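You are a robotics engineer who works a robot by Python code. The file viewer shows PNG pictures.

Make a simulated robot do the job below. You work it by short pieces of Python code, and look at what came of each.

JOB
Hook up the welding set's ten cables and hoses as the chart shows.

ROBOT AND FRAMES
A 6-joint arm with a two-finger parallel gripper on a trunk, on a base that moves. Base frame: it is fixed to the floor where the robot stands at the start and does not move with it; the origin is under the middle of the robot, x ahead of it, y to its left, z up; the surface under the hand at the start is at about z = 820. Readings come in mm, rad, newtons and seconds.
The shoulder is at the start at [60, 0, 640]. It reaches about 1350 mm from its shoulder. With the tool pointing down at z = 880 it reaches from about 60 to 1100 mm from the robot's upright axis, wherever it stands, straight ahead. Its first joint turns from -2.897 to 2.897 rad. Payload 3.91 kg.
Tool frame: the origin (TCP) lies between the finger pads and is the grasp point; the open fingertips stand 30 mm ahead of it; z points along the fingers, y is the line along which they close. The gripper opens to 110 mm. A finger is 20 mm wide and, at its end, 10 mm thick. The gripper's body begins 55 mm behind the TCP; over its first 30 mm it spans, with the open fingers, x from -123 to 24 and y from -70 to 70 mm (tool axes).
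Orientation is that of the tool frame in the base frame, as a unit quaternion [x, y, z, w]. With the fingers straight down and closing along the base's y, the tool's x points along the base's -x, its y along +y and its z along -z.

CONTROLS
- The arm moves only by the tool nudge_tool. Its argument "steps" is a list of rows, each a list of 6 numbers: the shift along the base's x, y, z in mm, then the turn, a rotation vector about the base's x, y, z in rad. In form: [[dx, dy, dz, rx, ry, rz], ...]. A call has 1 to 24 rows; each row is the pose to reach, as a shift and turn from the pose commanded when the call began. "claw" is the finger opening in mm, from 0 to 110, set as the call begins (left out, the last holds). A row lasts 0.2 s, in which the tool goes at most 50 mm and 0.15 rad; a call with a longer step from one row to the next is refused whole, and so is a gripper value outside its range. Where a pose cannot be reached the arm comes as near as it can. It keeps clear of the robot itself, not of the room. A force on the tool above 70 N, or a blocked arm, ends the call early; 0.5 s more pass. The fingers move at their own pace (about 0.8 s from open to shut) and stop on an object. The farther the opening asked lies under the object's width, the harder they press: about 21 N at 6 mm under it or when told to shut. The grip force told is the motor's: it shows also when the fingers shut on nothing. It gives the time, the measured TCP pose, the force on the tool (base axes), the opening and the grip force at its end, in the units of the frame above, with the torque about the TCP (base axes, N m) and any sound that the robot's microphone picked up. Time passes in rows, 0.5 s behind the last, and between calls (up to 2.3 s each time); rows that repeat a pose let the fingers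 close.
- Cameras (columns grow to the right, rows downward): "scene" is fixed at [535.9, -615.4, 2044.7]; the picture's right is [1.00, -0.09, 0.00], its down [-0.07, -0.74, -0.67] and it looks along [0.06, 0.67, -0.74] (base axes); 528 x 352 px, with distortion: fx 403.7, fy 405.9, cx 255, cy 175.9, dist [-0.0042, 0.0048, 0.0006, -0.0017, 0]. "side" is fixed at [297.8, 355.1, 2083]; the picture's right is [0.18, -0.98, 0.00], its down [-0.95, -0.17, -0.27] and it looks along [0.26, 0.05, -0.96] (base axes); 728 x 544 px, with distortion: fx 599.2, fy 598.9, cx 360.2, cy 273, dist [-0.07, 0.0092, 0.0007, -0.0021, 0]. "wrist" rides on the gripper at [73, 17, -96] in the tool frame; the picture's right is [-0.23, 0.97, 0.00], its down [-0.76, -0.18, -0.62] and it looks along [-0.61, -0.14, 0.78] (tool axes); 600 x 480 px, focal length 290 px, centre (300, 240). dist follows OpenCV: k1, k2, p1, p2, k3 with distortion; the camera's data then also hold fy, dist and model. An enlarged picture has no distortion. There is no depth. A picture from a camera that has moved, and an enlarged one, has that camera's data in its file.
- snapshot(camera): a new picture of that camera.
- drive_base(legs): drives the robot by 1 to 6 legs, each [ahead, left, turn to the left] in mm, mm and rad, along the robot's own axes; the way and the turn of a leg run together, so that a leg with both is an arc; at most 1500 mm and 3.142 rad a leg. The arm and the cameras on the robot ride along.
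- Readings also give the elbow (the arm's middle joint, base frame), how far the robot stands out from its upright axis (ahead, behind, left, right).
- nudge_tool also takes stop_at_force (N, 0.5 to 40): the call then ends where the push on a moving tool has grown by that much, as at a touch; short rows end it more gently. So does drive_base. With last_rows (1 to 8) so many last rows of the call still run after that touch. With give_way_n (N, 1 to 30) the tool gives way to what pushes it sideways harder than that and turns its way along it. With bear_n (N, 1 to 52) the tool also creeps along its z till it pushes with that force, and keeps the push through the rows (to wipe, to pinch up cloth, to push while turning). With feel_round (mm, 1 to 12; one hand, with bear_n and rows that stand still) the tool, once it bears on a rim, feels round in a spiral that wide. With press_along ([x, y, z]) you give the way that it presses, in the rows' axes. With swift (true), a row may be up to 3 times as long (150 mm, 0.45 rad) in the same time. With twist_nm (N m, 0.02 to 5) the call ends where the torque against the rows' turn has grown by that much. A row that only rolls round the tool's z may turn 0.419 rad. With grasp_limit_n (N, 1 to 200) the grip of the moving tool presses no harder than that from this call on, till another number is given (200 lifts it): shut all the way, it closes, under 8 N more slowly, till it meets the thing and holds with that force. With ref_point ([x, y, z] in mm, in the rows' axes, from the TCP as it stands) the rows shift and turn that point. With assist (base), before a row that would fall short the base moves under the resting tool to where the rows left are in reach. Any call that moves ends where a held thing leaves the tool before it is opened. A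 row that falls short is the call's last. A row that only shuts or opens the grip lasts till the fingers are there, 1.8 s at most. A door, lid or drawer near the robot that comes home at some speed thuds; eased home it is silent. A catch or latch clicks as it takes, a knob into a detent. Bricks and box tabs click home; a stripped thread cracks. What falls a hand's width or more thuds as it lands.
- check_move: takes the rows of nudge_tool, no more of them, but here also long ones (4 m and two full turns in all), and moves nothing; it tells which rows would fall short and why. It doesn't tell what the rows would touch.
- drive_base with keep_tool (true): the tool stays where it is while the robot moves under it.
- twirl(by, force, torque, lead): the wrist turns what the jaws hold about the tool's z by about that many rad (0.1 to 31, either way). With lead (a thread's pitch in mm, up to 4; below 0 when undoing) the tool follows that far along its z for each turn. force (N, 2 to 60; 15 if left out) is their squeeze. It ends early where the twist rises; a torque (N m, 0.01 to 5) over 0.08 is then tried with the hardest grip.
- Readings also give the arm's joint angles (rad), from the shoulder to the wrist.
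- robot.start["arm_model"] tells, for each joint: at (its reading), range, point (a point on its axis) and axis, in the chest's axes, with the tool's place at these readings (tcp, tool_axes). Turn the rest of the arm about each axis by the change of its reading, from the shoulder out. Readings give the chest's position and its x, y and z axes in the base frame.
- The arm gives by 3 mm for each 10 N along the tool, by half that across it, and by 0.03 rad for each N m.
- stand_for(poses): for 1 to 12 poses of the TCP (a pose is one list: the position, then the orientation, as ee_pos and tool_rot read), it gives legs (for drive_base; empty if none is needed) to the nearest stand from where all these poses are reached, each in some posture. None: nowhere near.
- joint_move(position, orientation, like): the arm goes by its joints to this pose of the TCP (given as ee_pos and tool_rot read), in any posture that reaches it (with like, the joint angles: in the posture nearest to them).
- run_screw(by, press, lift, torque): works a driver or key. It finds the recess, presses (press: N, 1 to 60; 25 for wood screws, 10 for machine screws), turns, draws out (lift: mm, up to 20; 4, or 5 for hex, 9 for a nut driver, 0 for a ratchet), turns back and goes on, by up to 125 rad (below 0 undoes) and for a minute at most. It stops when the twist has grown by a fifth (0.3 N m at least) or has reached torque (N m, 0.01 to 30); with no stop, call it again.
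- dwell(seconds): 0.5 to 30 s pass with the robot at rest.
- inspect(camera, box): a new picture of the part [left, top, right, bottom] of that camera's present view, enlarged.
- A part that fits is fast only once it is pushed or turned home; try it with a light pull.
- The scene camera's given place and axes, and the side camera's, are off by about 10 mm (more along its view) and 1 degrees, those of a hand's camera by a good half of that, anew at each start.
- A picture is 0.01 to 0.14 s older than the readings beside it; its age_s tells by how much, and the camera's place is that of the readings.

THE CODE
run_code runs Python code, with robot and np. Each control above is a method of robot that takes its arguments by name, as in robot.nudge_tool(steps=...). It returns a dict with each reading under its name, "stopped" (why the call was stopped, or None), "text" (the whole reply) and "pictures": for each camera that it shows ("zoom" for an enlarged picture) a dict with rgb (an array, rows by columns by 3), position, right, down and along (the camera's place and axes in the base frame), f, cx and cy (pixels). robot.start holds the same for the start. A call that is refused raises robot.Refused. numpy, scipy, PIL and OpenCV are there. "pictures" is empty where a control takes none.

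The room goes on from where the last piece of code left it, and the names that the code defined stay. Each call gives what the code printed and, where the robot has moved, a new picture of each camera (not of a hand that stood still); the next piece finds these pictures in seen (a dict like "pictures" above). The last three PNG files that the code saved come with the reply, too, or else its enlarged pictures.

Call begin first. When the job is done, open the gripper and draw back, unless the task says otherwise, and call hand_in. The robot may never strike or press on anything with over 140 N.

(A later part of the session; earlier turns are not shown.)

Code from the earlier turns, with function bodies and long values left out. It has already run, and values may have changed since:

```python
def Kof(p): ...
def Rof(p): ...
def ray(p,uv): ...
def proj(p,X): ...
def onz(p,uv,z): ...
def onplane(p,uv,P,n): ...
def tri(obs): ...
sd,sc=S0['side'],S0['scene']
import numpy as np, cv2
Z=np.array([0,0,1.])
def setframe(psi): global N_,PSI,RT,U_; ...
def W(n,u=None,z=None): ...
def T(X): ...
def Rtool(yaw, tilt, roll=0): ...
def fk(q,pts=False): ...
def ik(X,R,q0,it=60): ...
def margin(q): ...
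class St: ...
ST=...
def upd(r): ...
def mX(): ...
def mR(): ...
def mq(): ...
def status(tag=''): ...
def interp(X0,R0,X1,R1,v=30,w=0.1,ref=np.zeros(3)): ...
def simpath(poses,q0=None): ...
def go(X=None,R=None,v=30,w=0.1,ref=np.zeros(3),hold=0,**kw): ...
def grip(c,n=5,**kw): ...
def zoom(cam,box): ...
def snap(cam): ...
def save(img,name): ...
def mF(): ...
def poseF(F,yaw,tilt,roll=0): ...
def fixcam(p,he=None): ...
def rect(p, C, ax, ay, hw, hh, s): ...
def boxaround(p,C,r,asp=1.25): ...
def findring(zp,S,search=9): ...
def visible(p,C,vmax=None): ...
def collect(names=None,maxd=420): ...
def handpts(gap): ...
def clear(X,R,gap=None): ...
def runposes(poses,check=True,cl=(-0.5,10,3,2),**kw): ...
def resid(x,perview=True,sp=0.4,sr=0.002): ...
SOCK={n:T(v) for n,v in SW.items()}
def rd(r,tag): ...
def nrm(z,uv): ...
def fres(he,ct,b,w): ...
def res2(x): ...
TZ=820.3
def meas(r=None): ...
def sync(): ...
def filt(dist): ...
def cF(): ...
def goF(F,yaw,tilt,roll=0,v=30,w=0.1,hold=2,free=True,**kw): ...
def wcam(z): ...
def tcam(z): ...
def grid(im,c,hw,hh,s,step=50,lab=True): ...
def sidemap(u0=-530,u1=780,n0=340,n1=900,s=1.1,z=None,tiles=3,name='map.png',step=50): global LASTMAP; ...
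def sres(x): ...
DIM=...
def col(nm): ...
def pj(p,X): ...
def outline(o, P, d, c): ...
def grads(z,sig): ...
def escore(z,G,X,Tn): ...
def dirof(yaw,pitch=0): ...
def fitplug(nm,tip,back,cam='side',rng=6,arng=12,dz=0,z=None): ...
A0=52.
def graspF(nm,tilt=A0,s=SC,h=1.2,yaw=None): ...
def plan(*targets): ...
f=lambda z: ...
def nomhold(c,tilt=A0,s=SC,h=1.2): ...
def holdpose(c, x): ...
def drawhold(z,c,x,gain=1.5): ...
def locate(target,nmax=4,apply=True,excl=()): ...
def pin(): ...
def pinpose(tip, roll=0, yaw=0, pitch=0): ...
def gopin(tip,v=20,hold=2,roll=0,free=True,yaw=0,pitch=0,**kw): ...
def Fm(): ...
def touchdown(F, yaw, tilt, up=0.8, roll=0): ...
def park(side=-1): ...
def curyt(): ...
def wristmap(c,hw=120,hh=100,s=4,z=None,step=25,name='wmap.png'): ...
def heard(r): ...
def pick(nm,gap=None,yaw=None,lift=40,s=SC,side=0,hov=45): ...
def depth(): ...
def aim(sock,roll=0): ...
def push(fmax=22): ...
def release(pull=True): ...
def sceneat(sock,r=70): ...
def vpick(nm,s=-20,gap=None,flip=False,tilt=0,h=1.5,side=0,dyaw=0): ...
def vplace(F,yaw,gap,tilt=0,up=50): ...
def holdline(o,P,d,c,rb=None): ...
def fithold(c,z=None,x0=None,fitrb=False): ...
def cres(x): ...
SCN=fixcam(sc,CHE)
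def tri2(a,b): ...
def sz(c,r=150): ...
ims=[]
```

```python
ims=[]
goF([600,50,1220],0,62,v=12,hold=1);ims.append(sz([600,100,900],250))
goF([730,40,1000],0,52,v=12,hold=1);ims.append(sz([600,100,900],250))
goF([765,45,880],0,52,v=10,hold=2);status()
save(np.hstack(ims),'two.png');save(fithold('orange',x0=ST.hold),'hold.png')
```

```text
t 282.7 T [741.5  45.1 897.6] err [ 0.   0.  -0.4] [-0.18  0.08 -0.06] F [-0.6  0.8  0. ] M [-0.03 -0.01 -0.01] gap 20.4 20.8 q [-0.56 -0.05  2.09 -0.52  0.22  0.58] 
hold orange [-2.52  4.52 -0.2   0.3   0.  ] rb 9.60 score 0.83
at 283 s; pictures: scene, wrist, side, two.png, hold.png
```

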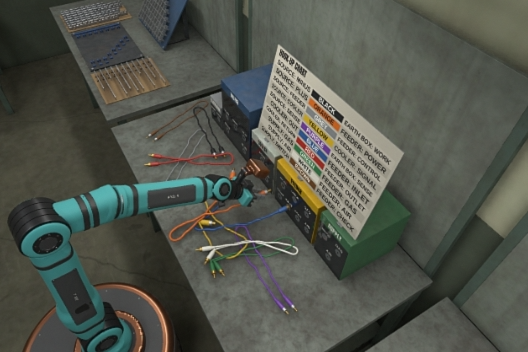

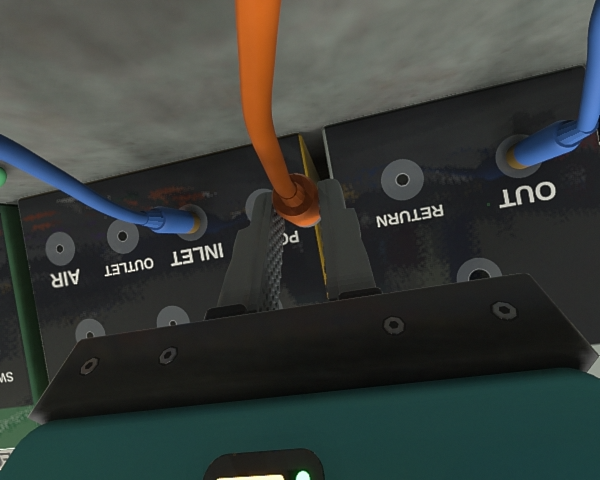

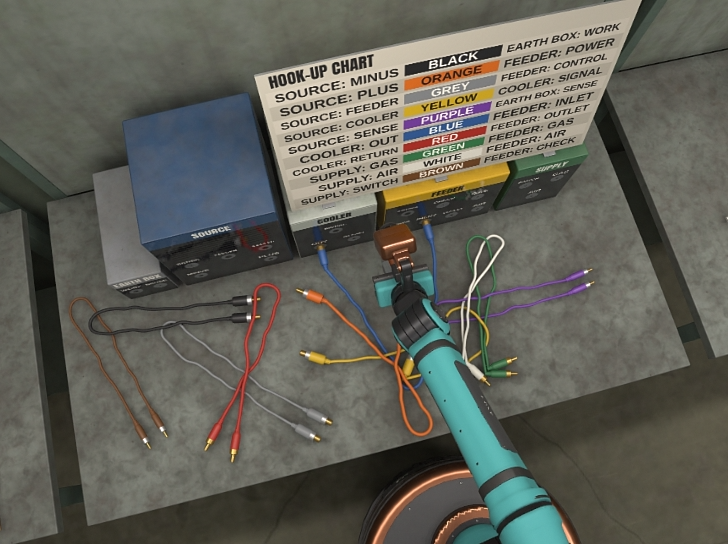

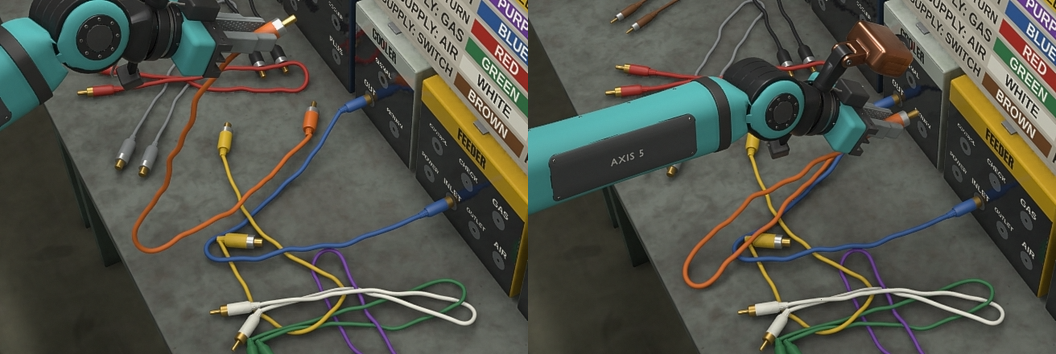

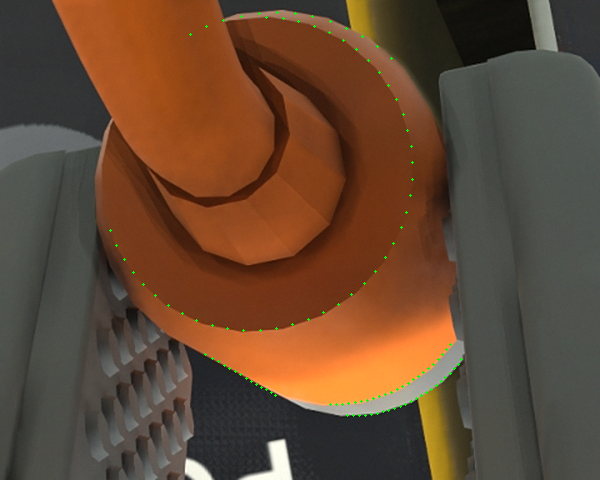

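```python
def regrip(c):
    y,t=curyt();F=cF();t=A0-ST.hold[1];hb=-ST.hold[0]+1.2   # corner height when the plug lies on the table
    goF([F[0],F[1],TZ+hb+7.6+5],y,t,v=10,hold=2)
    r=go(ST.X-Z*8,v=1,stop_at_force=2.5,cl=(-5,6,3,2));print('touch',bool(r['stopped']),clear(ST.X,ST.R)[0])
    grip(2*DIM[c][0]+4,3,cl=(-5,6,3,2))
    K=T(ST.X+ST.R@[10,0,30.]);f=T(dirof(y));F=K+f*10*np.cos(np.radians(A0));F[2]=TZ+10*np.sin(np.radians(A0))
    goF(F+[0,0,3],y,A0,v=3,hold=1,free=False)
    r=go(ST.X-Z*6,v=1,stop_at_force=2.5,cl=(-5,6,3,2));print('touch',bool(r['stopped']),clear(ST.X,ST.R)[0])
    go(ST.X+Z*1.1,hold=1,cl=(-5,6,3,2));grip(0,5,cl=(-5,6,3,2));status('regripped')
    return fithold(c)
a=regrip('orange')
b=sz(cF(),60)
goF(cF()+[-5,0,35],0,A0,v=10,hold=1)
save(a,'hold.png');save(b,'look.png')
```

```text
touch True 2.6153442054178413
touch True -1.1962744799877782
regripped t 292.8 T [741.1  43.8 847.7] err [ 2.1 -1.3  1.2] [-0.15  0.03  0.05] F [ 0.2 -0.2  0.1] M [ 0.02 -0.02  0.02] gap 20.2 20.7 q [-0.56 -0.01  2.15 -0.86  0.14  0.94] 
hold orange [-0.42 -0.12  0.04 -0.27  0.  ] rb 9.52 score 0.83
at 294 s; pictures: scene, wrist, side, hold.png, look.png
```

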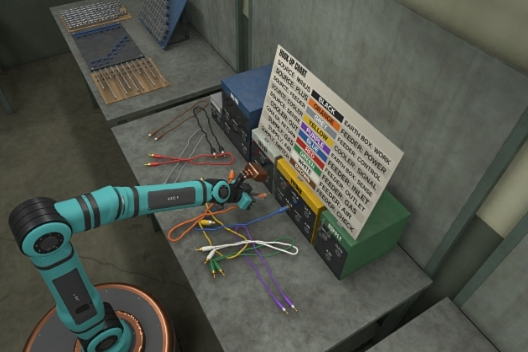

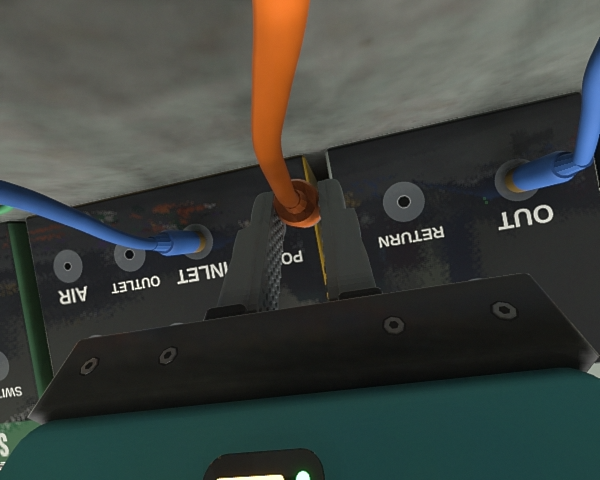

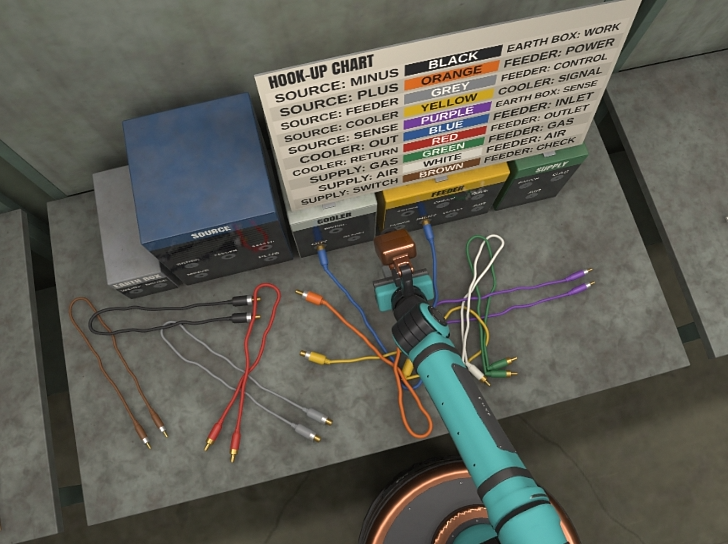

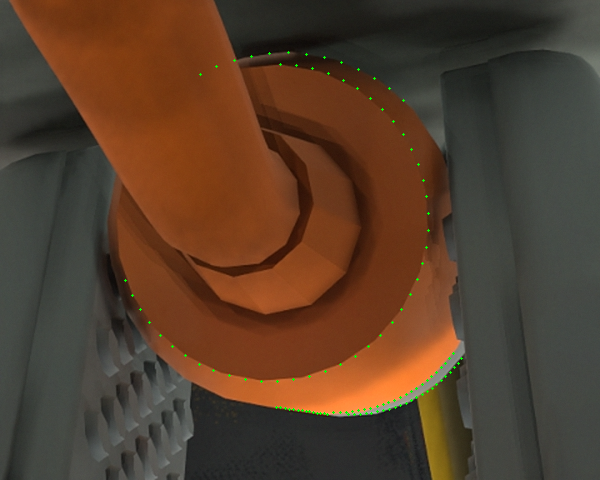

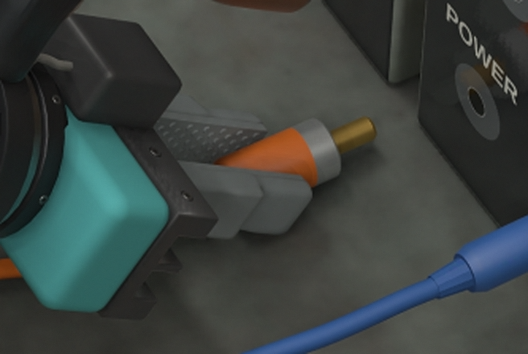

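```python
ST.hold[4]=1.0
b=aim('fPOWER');save(b,'hold.png')
ok=push();print(ok)
save(sz(SOCK['fPOWER']+[-20,0,10],70),'look.png')
```

```text
hold orange [-0.54  0.06 -0.07 -0.17  1.  ] rb 9.59 score 0.86
hold orange [-0.55  0.07 -0.1  -0.2   1.  ] rb 9.60 score 0.86
locate [ 0.87 -1.21  0.9 ] [('cRETURN', 1.0, [1.59, -0.9]), ('fOUTLET', 1.0, [0.71, -1.04]), ('fAIR', 1.0, [0.11, -1.07])]
pin [-4.45 -1.18  0.81] [ 1.     0.002 -0.001]
locate [ 0.26  0.37 -0.65] [('cRETURN', 1.0, [-0.27, 0.65]), ('fOUTLET', 1.0, [-0.4, 0.61]), ('fAIR', 1.0, [-0.95, 0.59])]
pin [-3.74  0.08 -0.44] [ 1. -0.  0.]
locate [ 0.1  -0.2   0.02] [('cRETURN', 1.0, [0.23, -0.01]), ('fOUTLET', 1.0, [0.3, -0.05]), ('fAIR', 1.0, [-0.17, -0.06])]
pin [-3.9  -0.18 -0.09] [ 1. -0.  0.]
first [4.2 0.9 0.4] [-1.   1.1  0.3] None
  cmd 15.0 [13.2  0.1 -0.6] [-5.2  1.7  1.7] -0.06 []
  cmd 17.0 [13.8  1.1 -1.1] [-7.9  1.9  0.8] 0.07 []
  cmd 19.0 [14.  -0.2 -1.4] [-11.1   1.1   0.7] 0.15 []
  cmd 21.0 [17.7  1.5 -0.7] [-10.3   1.5  -0.4] 0.13 []
  cmd 23.0 [18.8  0.7 -0.4] [-10.4   0.9   0.2] 0.11 ['heard: snap']
  cmd 25.0 [19.   0.7 -0.4] [-15.5   1.8   0.1] 0.16 []
True
at 308 s; pictures: scene, wrist, side, hold.png, look.png
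```

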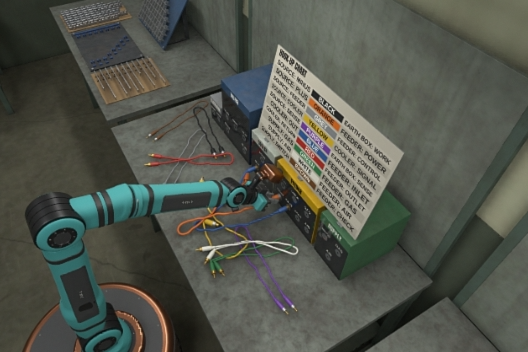

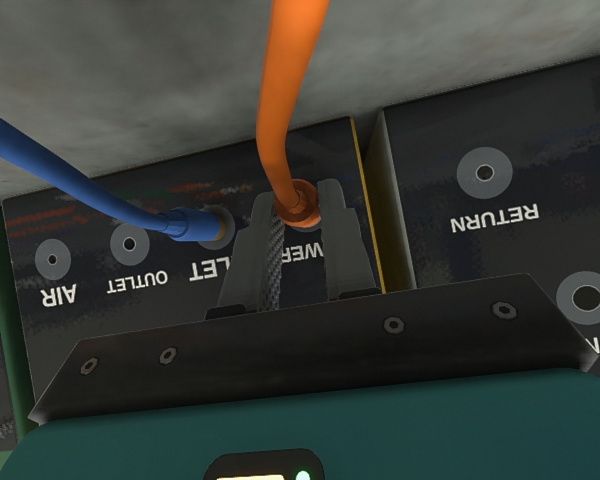

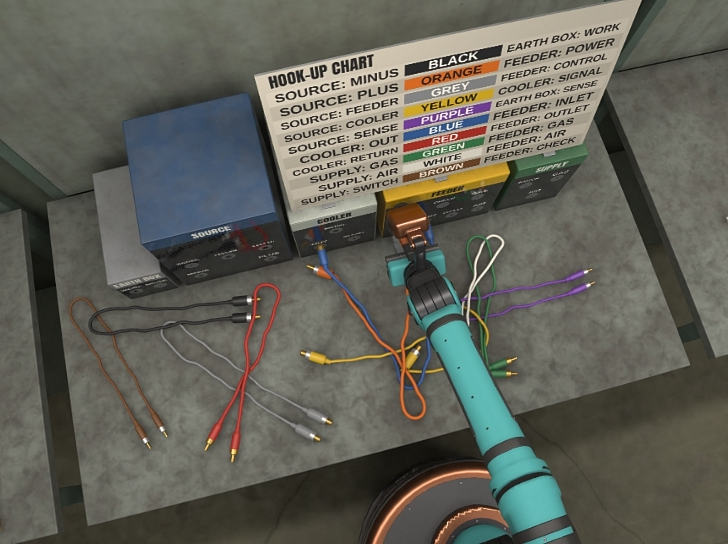

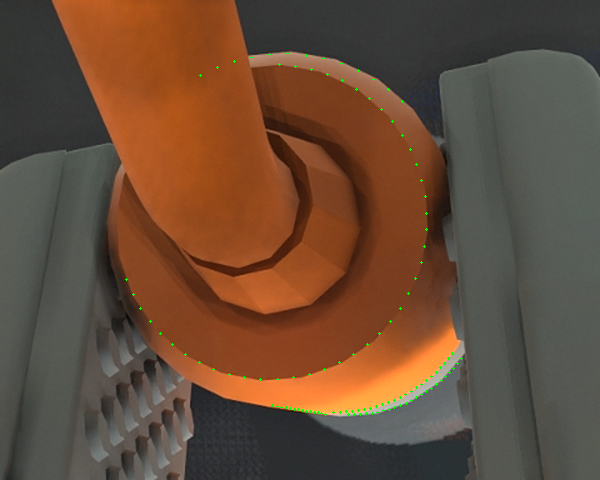

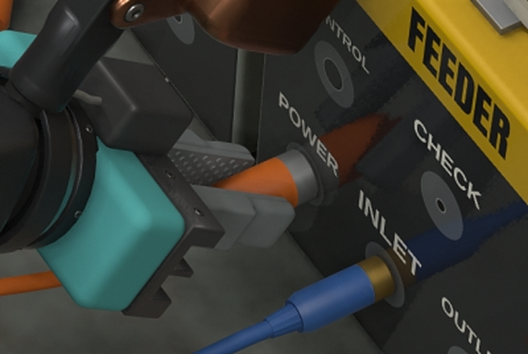

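```python
if release():
    goF([700,10,980],0,40,v=25,hold=0)
    park();sidemap(-250,400,370,860,s=2,tiles=2,step=25)
    save(sz([740,190,850],110),'look.png')
```

```text
pull 2 [18.9  0.5 -0.5] [ 4.4  1.7 -1.5] []
released t 313.2 T [769.1   7.6 916.4] err [ 0.4 -1.3 -0.9] [-0.05  0.27  0.05] F [-0.3 -0.6 -0.2] M [ 0.03  0.01 -0.02] gap 34.3 0.1 q [-0.48 -0.02  2.02 -0.18  0.24  0.2 ]
at 319 s; pictures: scene, wrist, side, map.png, look.png
```

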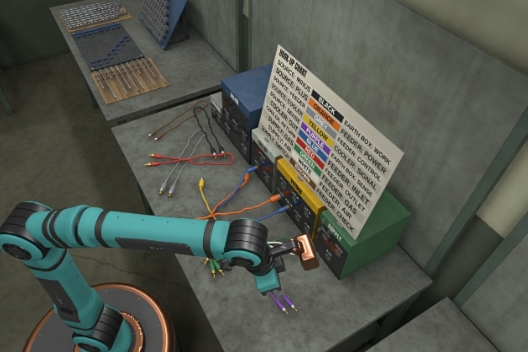

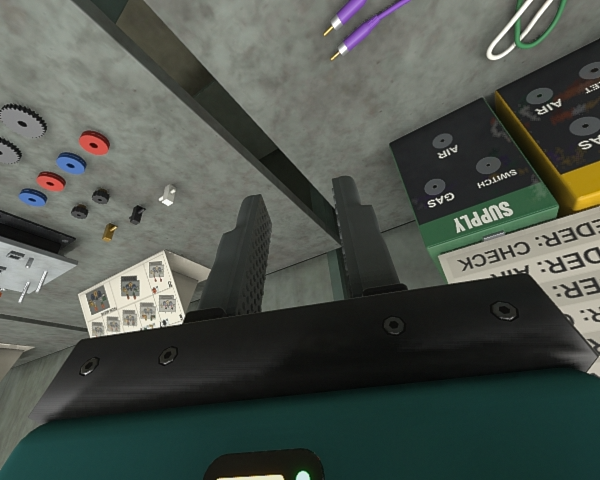

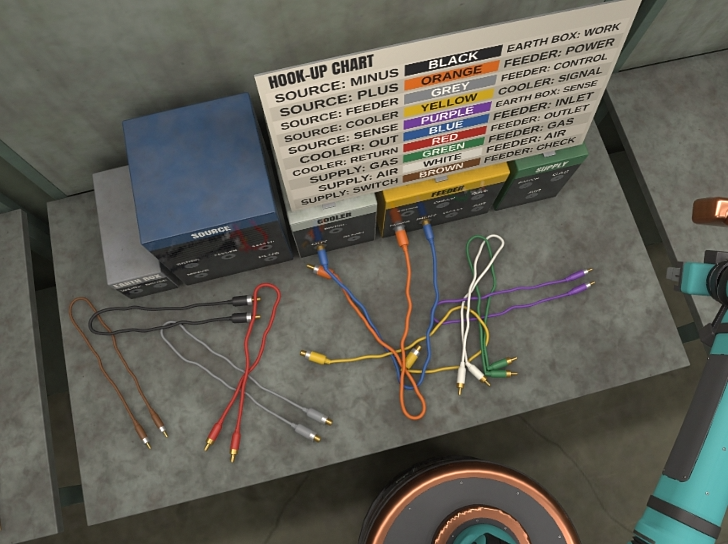

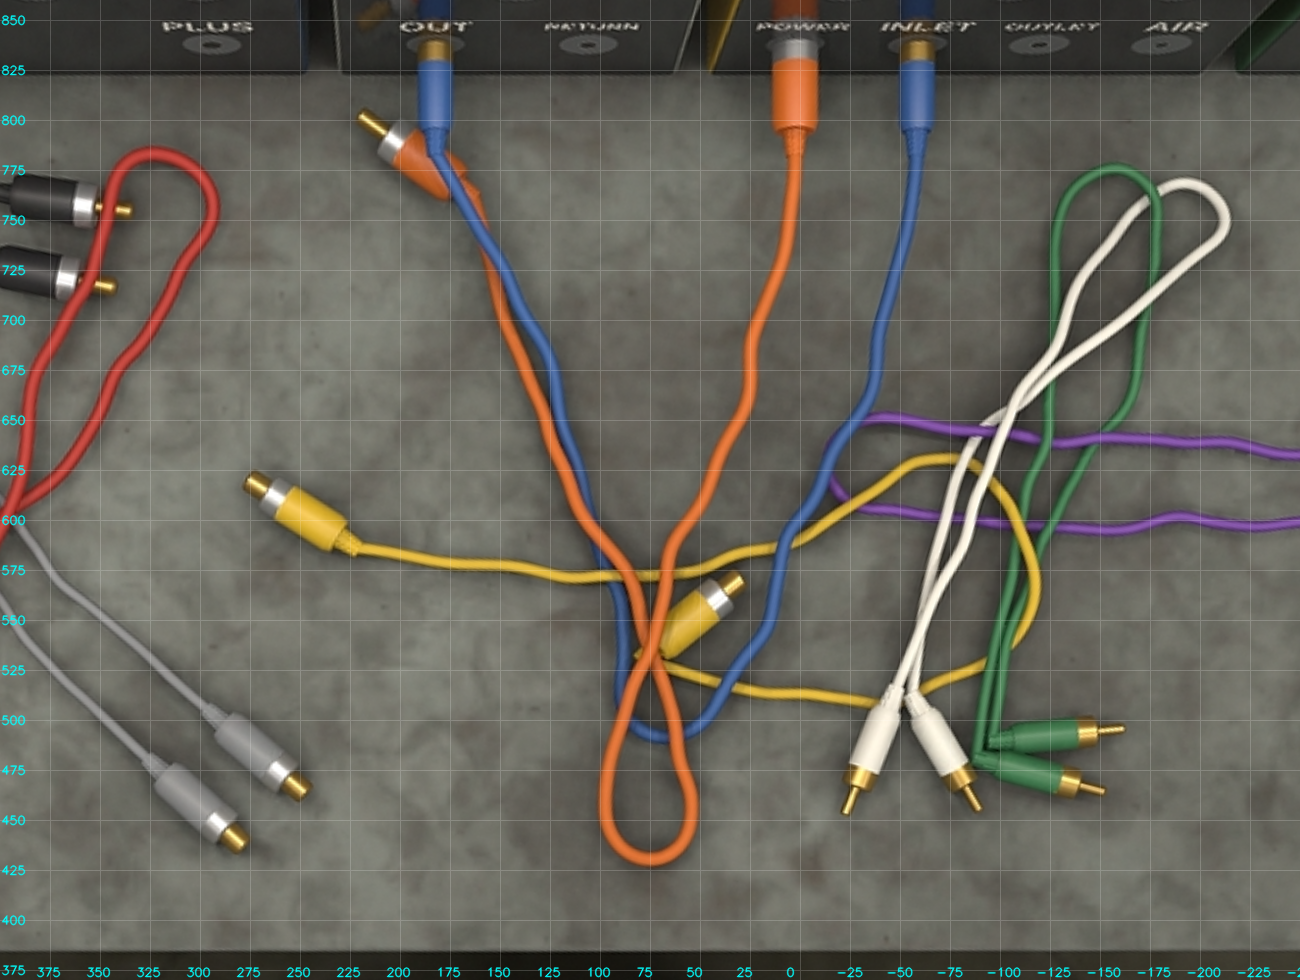

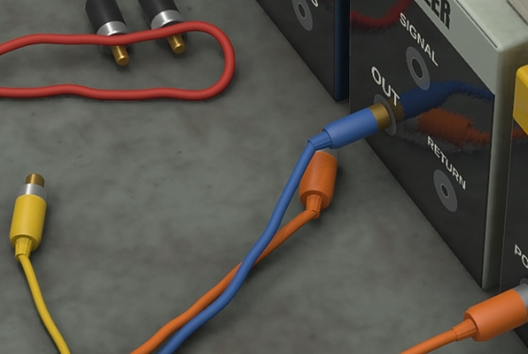

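```python
y=19;lat=T(dirof(y+90))
F=np.array([688,145.0,TZ+1.74])
plan(([620,165,1000],y,10),(F+22*lat+[0,0,50],y,10),(F,y,10))
goF([620,165,1000],y,10,v=45,w=.13,hold=0,claw=16)
goF(F+24*lat+[0,0,50],y,10,v=30,hold=0)
goF(F+24*lat+[0,0,13],y,10,v=10,hold=2);status()
a=zoom('wrist',[180,80,420,272])['rgb']
goF(F+[0,0,13],y,10,v=4,hold=2,free=False);status()
b=zoom('wrist',[180,80,420,272])['rgb'];save(np.hstack([a,b]),'two.png')
```

```text
[ 620  165 1000] [19 10] margin 0.66 dq 0.05 [-0.75 -0.07  1.73  0.    1.31 -0.01] minJ6 1.31 [178. 259. 186.  92.]
[681. 166. 872.] [19 10] margin 0.74 dq 0.05 [-0.72  0.06  1.83  0.01  1.08 -0.04] minJ6 1.08 [ 50. 131. 125.  31.]
[688. 145. 822.] [19 10] margin 0.67 dq 0.05 [-0.68  0.08  1.89  0.02  0.99 -0.08] minJ6 0.99 [  0.  81. 118.  24.]
 t 325.4 T [675.9 165.3 864.3] err [ 0.4 -0.4 -0.2] [-0.14 -0.19 -0.16] F [ 0.5 -0.1 -1.1] M [-0.03  0.03  0.  ] gap 15.6 0.0 q [-0.72  0.06  1.88 -0.    1.01 -0.03] 
 t 327.1 T [682.4 143.9 864.3] err [-0.7  0.6 -0.3] [-0.24 -0.32 -0.27] F [-0.1 -0.1  0.8] M [0.   0.   0.01] gap 15.6 0.1 q [-0.68  0.07  1.88  0.01  1.01 -0.07]
at 327 s; pictures: scene, wrist, side, two.png
```

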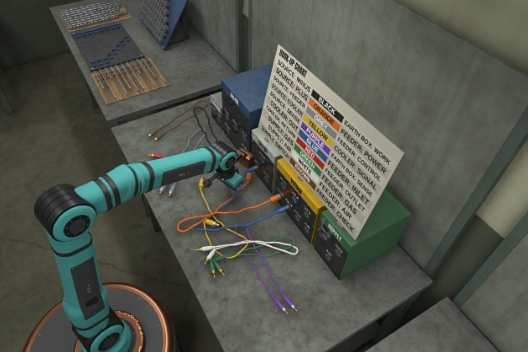

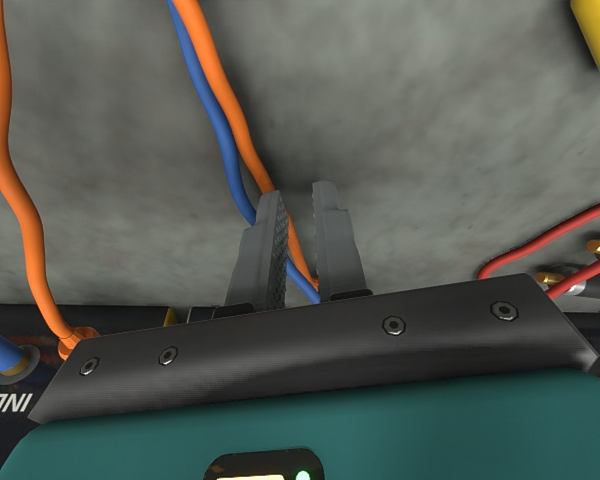

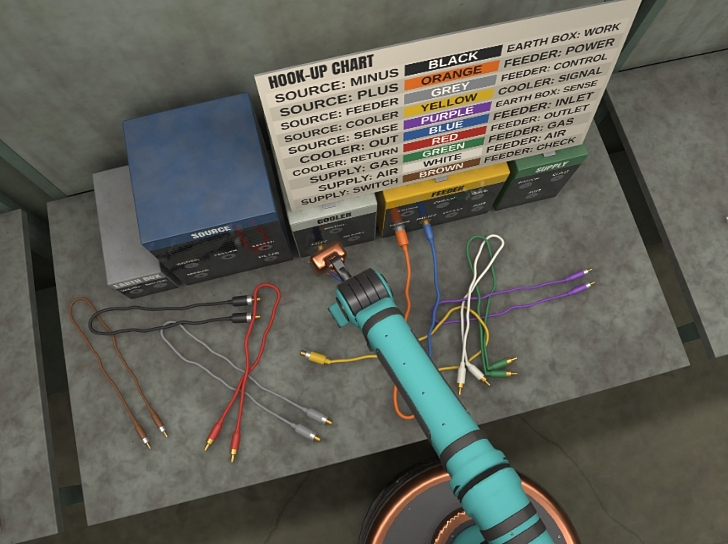

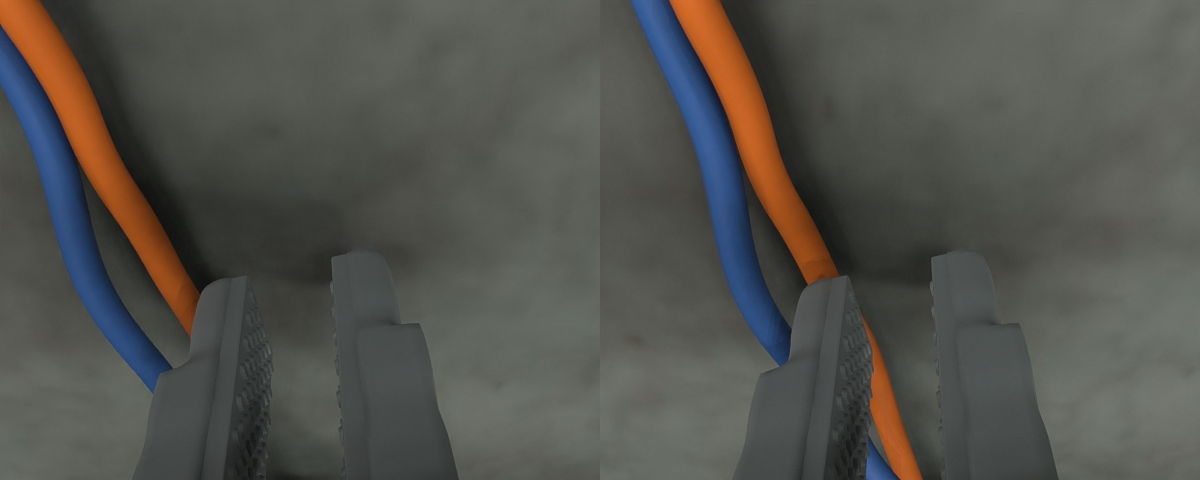

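```python
goF(F+[0,0,16],y,10,v=4,hold=1,free=False)
a=zoom('wrist',[180,80,420,272])['rgb']
goF(F-12*lat+[0,0,16],y,10,v=3,hold=2,free=False);status()
b=zoom('wrist',[180,80,420,272])['rgb'];save(np.hstack([a,b]),'two.png');save(sz([700,140,850],100),'look.png')
```

```text
t 329.4 T [686.4 132.3 867.6] err [-0.6  0.4  0. ] [-0.11 -0.21 -0.36] F [ 0.4 -0.1  0.1] M [ 0.01 -0.02  0.03] gap 15.5 0.1 q [-0.66  0.07  1.88  0.01  1.02 -0.09]
at 330 s; pictures: scene, wrist, side, two.png, look.png
```

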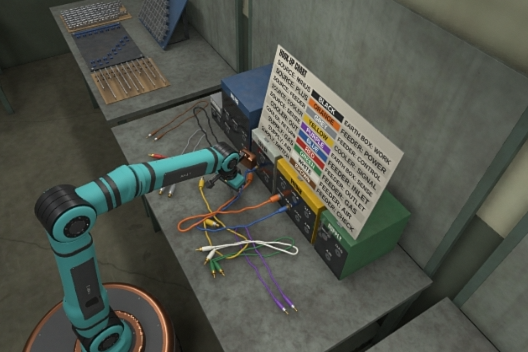

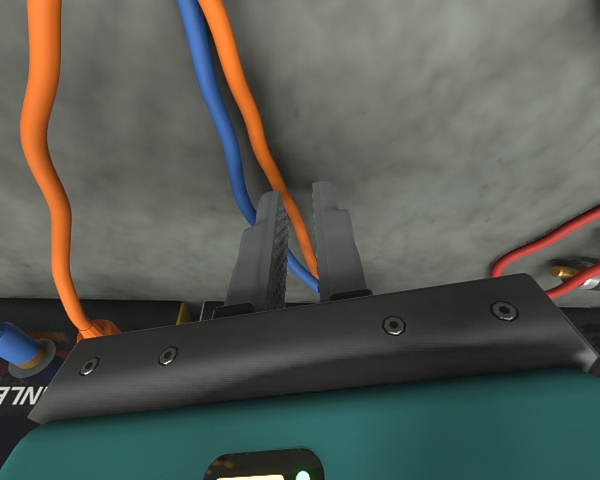

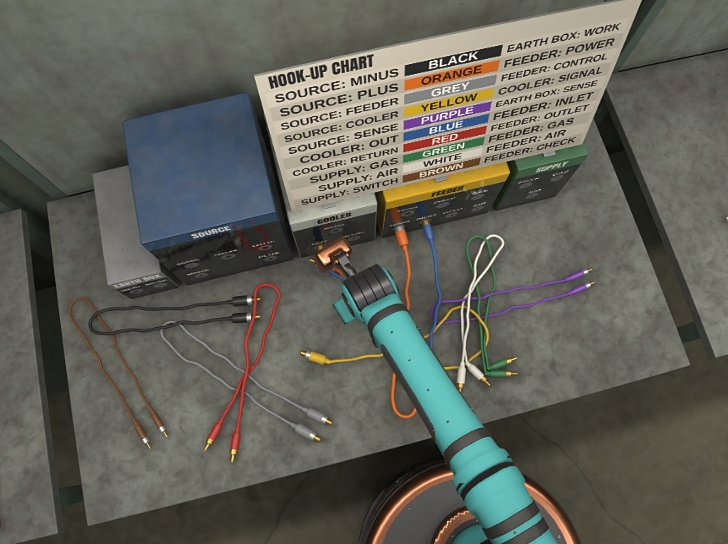

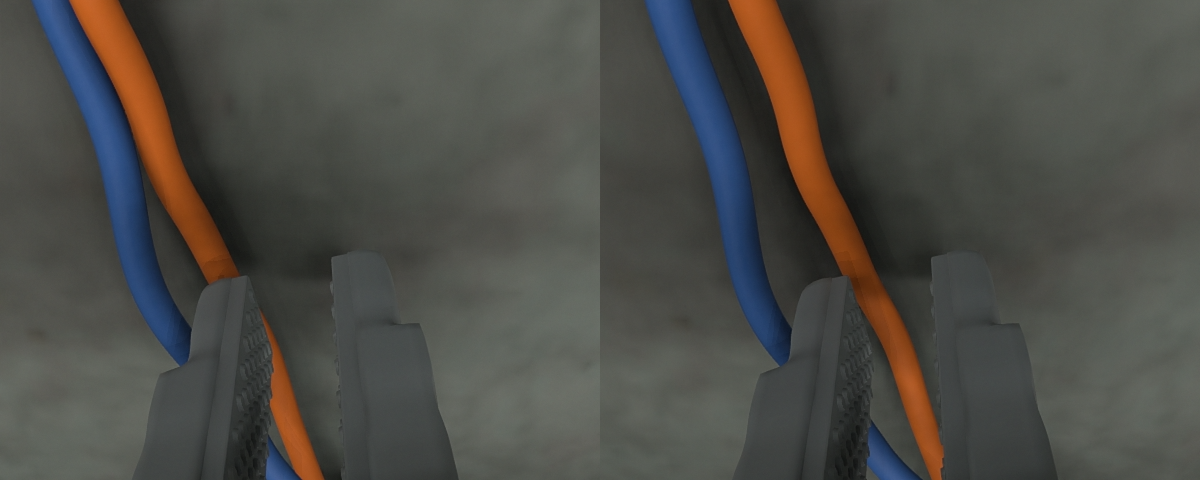

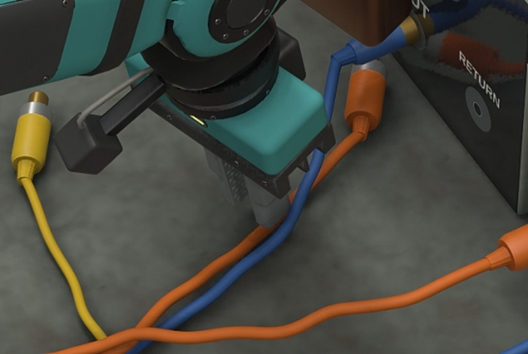

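```python
goF(F-16*lat+[0,0,16],y+6,10,v=3,hold=1,free=False)
goF(F-16*lat+[0,0,7],y+6,10,v=3,hold=1,free=False,stop_at_force=3);status()
a=zoom('wrist',[180,80,420,272])['rgb']
r=go(ST.X-Z*9,v=1.5,stop_at_force=2.5,cl=(-5,6,3,2));print(r['stopped'],clear(ST.X,ST.R))
go(ST.X+Z*.8,hold=1,cl=(-5,6,3,2));grip(0,5,cl=(-5,6,3,2));status()
b=zoom('wrist',[180,80,420,272])['rgb'];save(np.hstack([a,b]),'two.png')
```

```text
t 332.1 T [687.8 127.1 859.1] err [-0.7 -0.6  0.5] [-0.26 -0.09 -0.02] F [0.  0.3 1. ] M [-0.   -0.03  0.  ] gap 15.5 0.1 q [-0.65  0.07  1.89  0.04  1.01 -0.23] 
stopped in row 3: the force on the tool changed by as much as was asked; the commanded pose now lies on the row's line, as far along as the tool got (np.float64(6.137103307259395), np.float64(87.18036221651244), np.float64(115.27822629184186), np.float64(20.6539074845939))
 t 335.2 T [688.5 127.5 859.1] err [ 1.2 -0.5  0.5] [-0.12  0.23 -0.  ] F [-0.1 -0.1  0.4] M [-0.03  0.    0.02] gap 0.0 14.6 q [-0.65  0.07  1.88  0.04  1.01 -0.22]
at 335 s; pictures: scene, wrist, side, two.png
```

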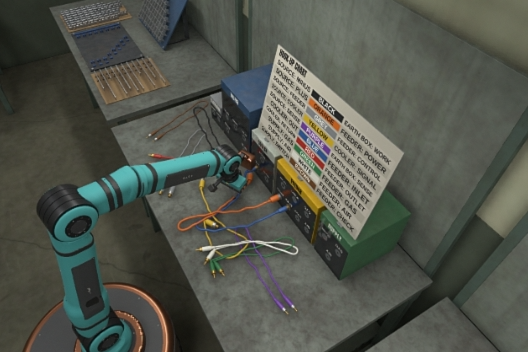

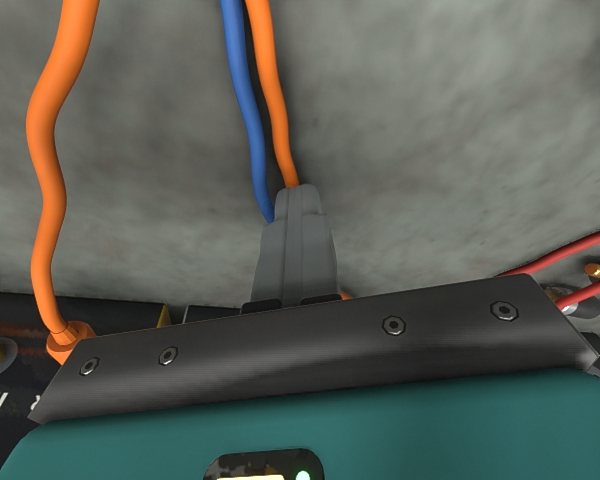

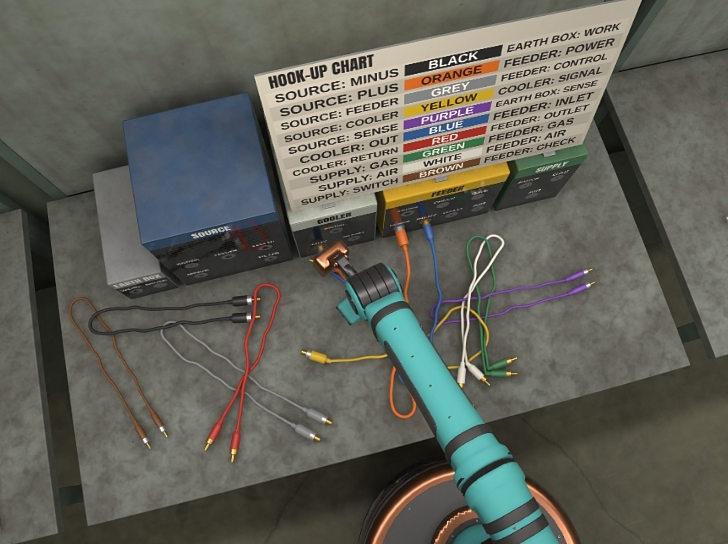

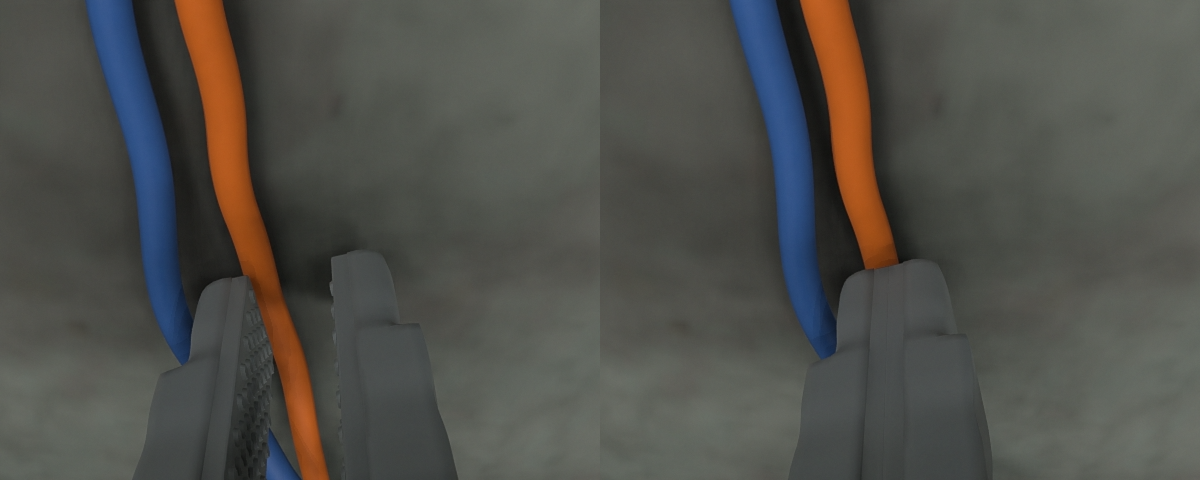

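```python
go(ST.X+Z*4,hold=1);grip(26,4);go(ST.X-W(3*lat),hold=2)
a=zoom('wrist',[180,80,420,272])['rgb']
r=go(ST.X-Z*14,v=1.5,stop_at_force=2.5,cl=(-5,6,3,2));h=clear(ST.X,ST.R)[0];print(r['stopped'],h)
if h<2:
    go(ST.X+Z*.8,hold=1,cl=(-5,6,3,2));grip(0,5,cl=(-5,6,3,2));status()
b=zoom('wrist',[180,80,420,272])['rgb'];save(np.hstack([a,b]),'two.png')
```

```text
stopped in row 10: the force on the tool changed by as much as was asked; the commanded pose now lies on the row's line, as far along as the tool got -1.0044236273744218
 t 342.5 T [688.7 125.8 852.7] err [-1.1  0.9  1.3] [ 0.01  0.12 -0.15] F [0.  0.1 0.2] M [-0.01  0.   -0.02] gap 6.2 20.5 q [-0.64  0.08  1.89  0.04  1.   -0.24]
at 343 s; pictures: scene, wrist, side, two.png
```

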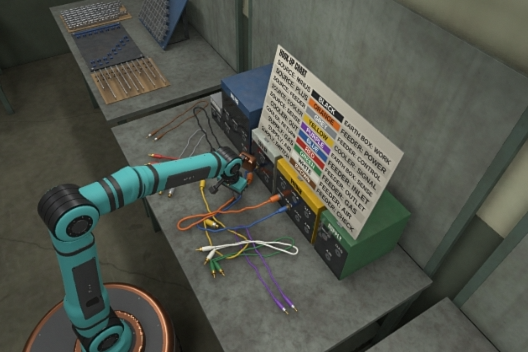

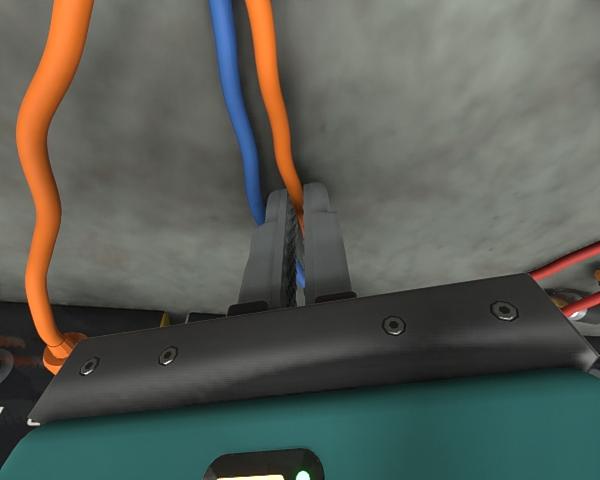

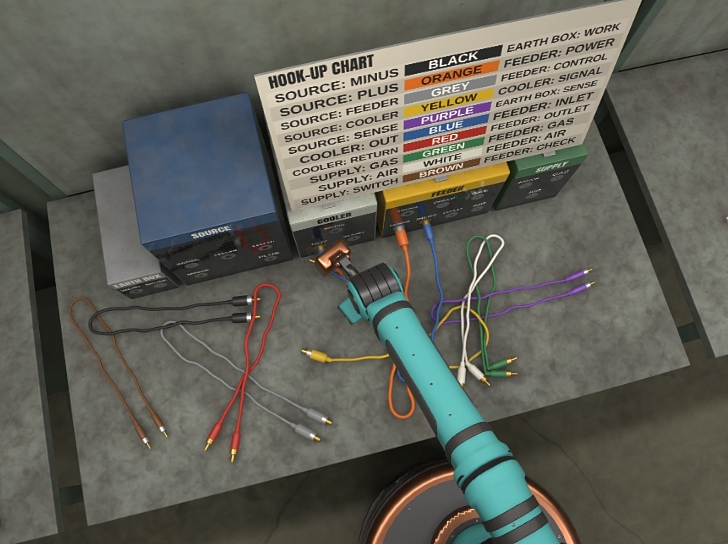

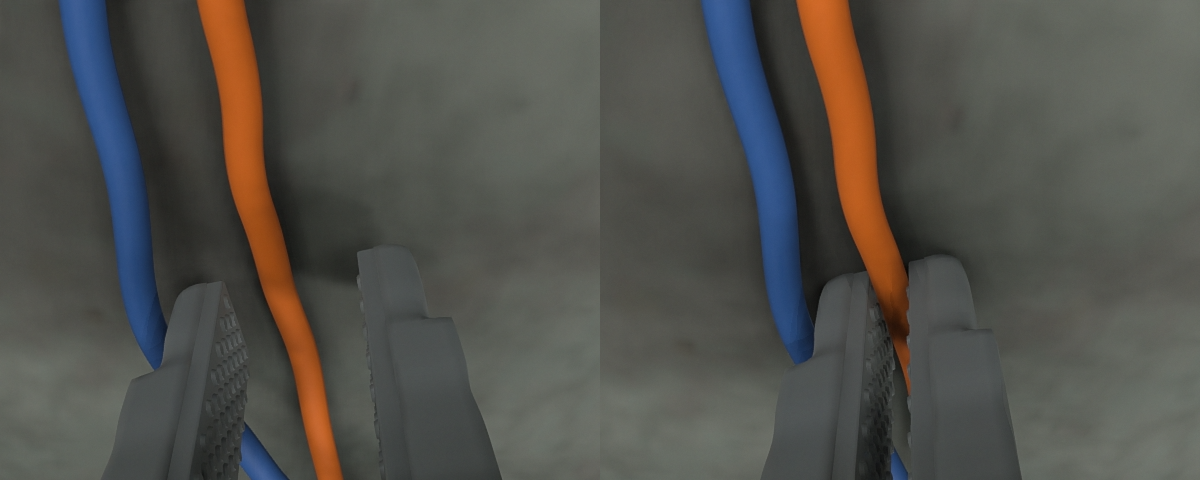

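```python
goF([660,150,TZ+5],28,10,v=6,hold=0)
goF([650,208,TZ+4],36,10,v=6,hold=2);status()
a=sz([700,220,850],110)
go(ST.X-Z*1.5,hold=1,cl=(-5,6,3,2));grip(14,4,cl=(-5,6,3,2))
goF(cF()+[0,0,40],36,10,v=10,hold=0);goF([700,240,960],10,15,v=25,claw=35)
b=sz([700,220,850],110);save(np.hstack([a,b]),'two.png');wristmap((720,230));
```

```text
t 347.3 T [644.4 205.5 854.4] err [-0.7  0.3  0.3] [-0.11  0.02 -0.15] F [-0.4 -0.4  0.2] M [-0.04 -0.01  0.03] gap 6.2 21.2 q [-0.78  0.05  1.92  0.05  1.   -0.29]
at 352 s; pictures: scene, wrist, side, two.png, wmap.png
```

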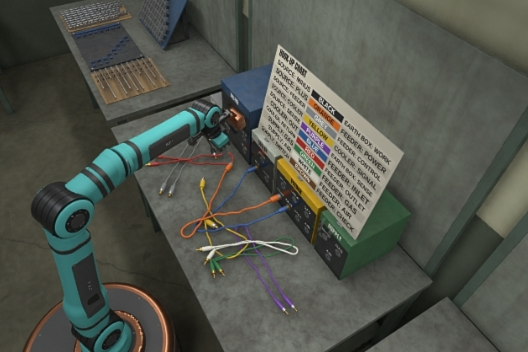

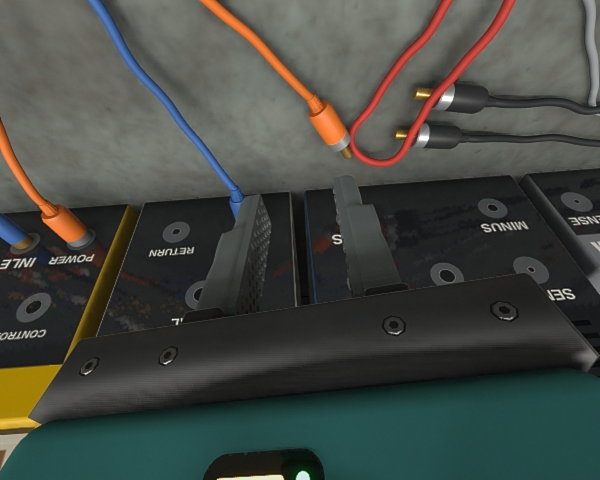

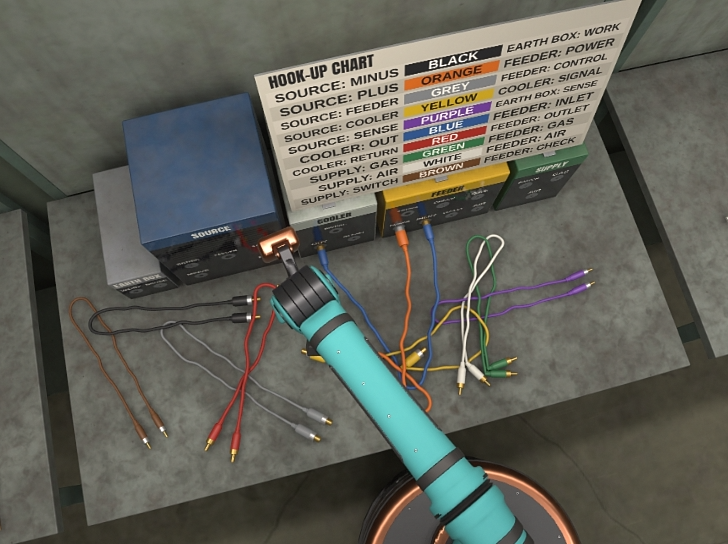

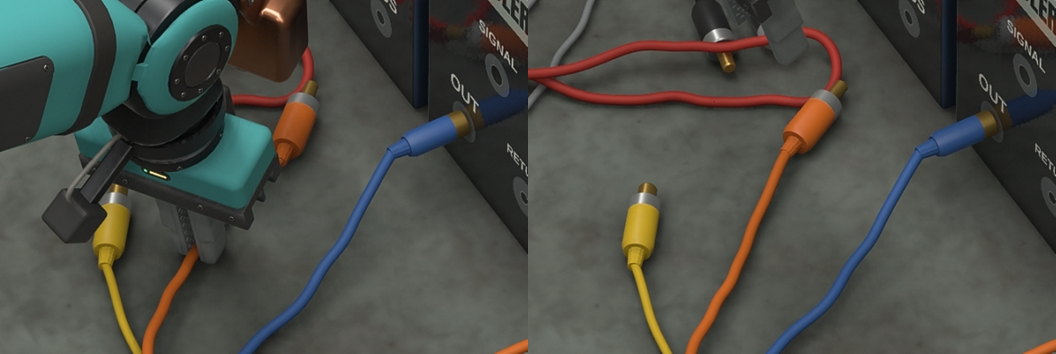

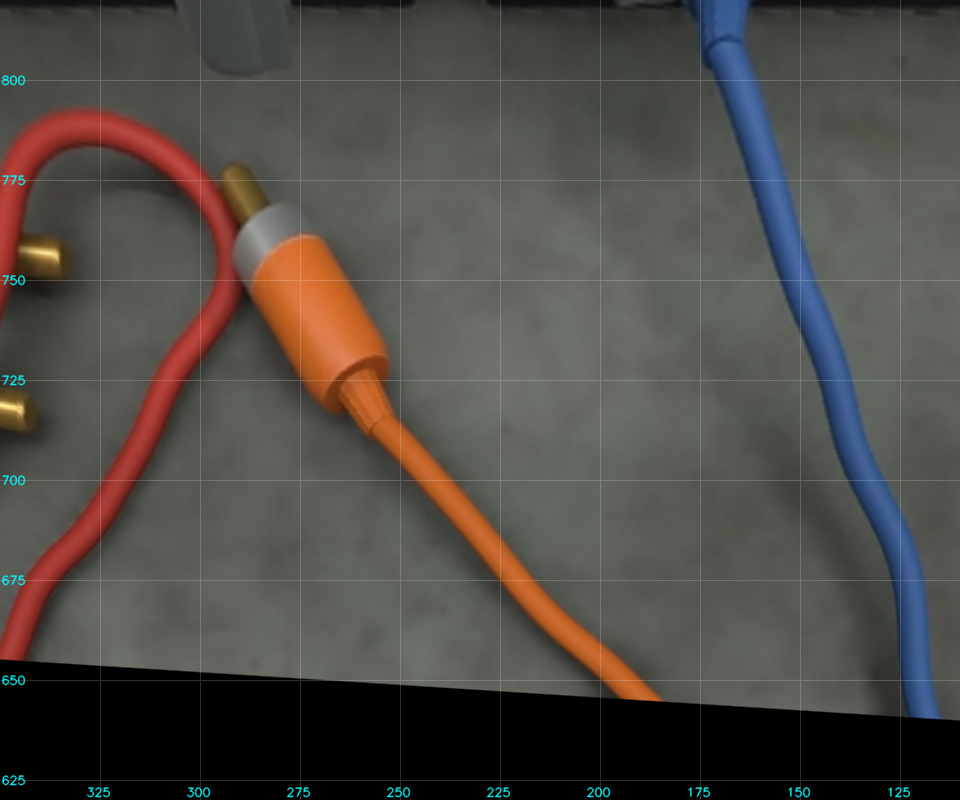

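```python
im=fitplug('orange1',(777,292),(724,261),cam='wrist',rng=4,arng=8)
a=pick('orange1',gap=29,lift=45)
if a is not None:
    goF([745,285,885],0,A0,v=12,hold=0)
    b=aim('sPLUS');save(np.hstack([a,b]),'hold.png')
    ok=push();print(ok)
    save(sz(SOCK['sPLUS']+[-20,0,10],70),'look.png')
```

```text
orange1 [757.8 281.9 831.3] 30.6 0.68
touch True corner height -0.2 [-0.9  0.4 -0.6]
gripped t 359.4 T [718.7 259.8 847.1] err [-0.3  2.5 -0.6] [-0.39 -0.28  0.05] F [ 0.1  0.3 -0.8] M [-0.04  0.01  0.01] gap 20.6 20.8 q [-0.79  0.04  2.09  0.93  0.16 -1.03] 
hold orange [ 0.53 -0.36  0.06  0.11  0.  ] rb 9.41 score 0.83
hold orange [ 0.35 -0.41  0.07  0.34  0.  ] rb 9.42 score 0.84
hold orange [ 0.36 -0.34  0.06  0.29  0.  ] rb 9.43 score 0.87
locate [ 0.17 -0.2   1.24] [('sMINUS', 1.0, [0.33, -1.37]), ('cRETURN', 0.8, [-0.01, -0.66])]
pin [-5.13 -0.4   1.3 ] [ 1.    -0.002 -0.   ]
locate [ 0.27 -0.1  -0.2 ] [('sMINUS', 1.0, [0.3, 0.1]), ('cRETURN', 0.73, [-0.26, 0.73])]
pin [-3.73 -0.2   0.12] [ 1.  0. -0.]
first [ 4.  -0.3  0.2] [-2.1 -0.2 -0.4] None
  cmd 15.0 [11.4  0.9 -1.1] [-8.7 -0.2 -0. ] 0.12 []
  cmd 17.0 [13.7  0.6 -0.2] [-11.6   0.6   0.1] 0.15 []
  cmd 19.0 [13.9  1.3 -0.5] [-10.3  -1.1  -0.3] 0.14 []
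  cmd 21.0 [17.8  0.9  0.1] [-10.2   0.3  -0.3] 0.17 ['heard: snap']
  cmd 23.0 [17.8  1.  -0.1] [-18.7  -0.5  -1.3] 0.21 []
True
at 374 s; pictures: scene, wrist, side, hold.png, look.png
```

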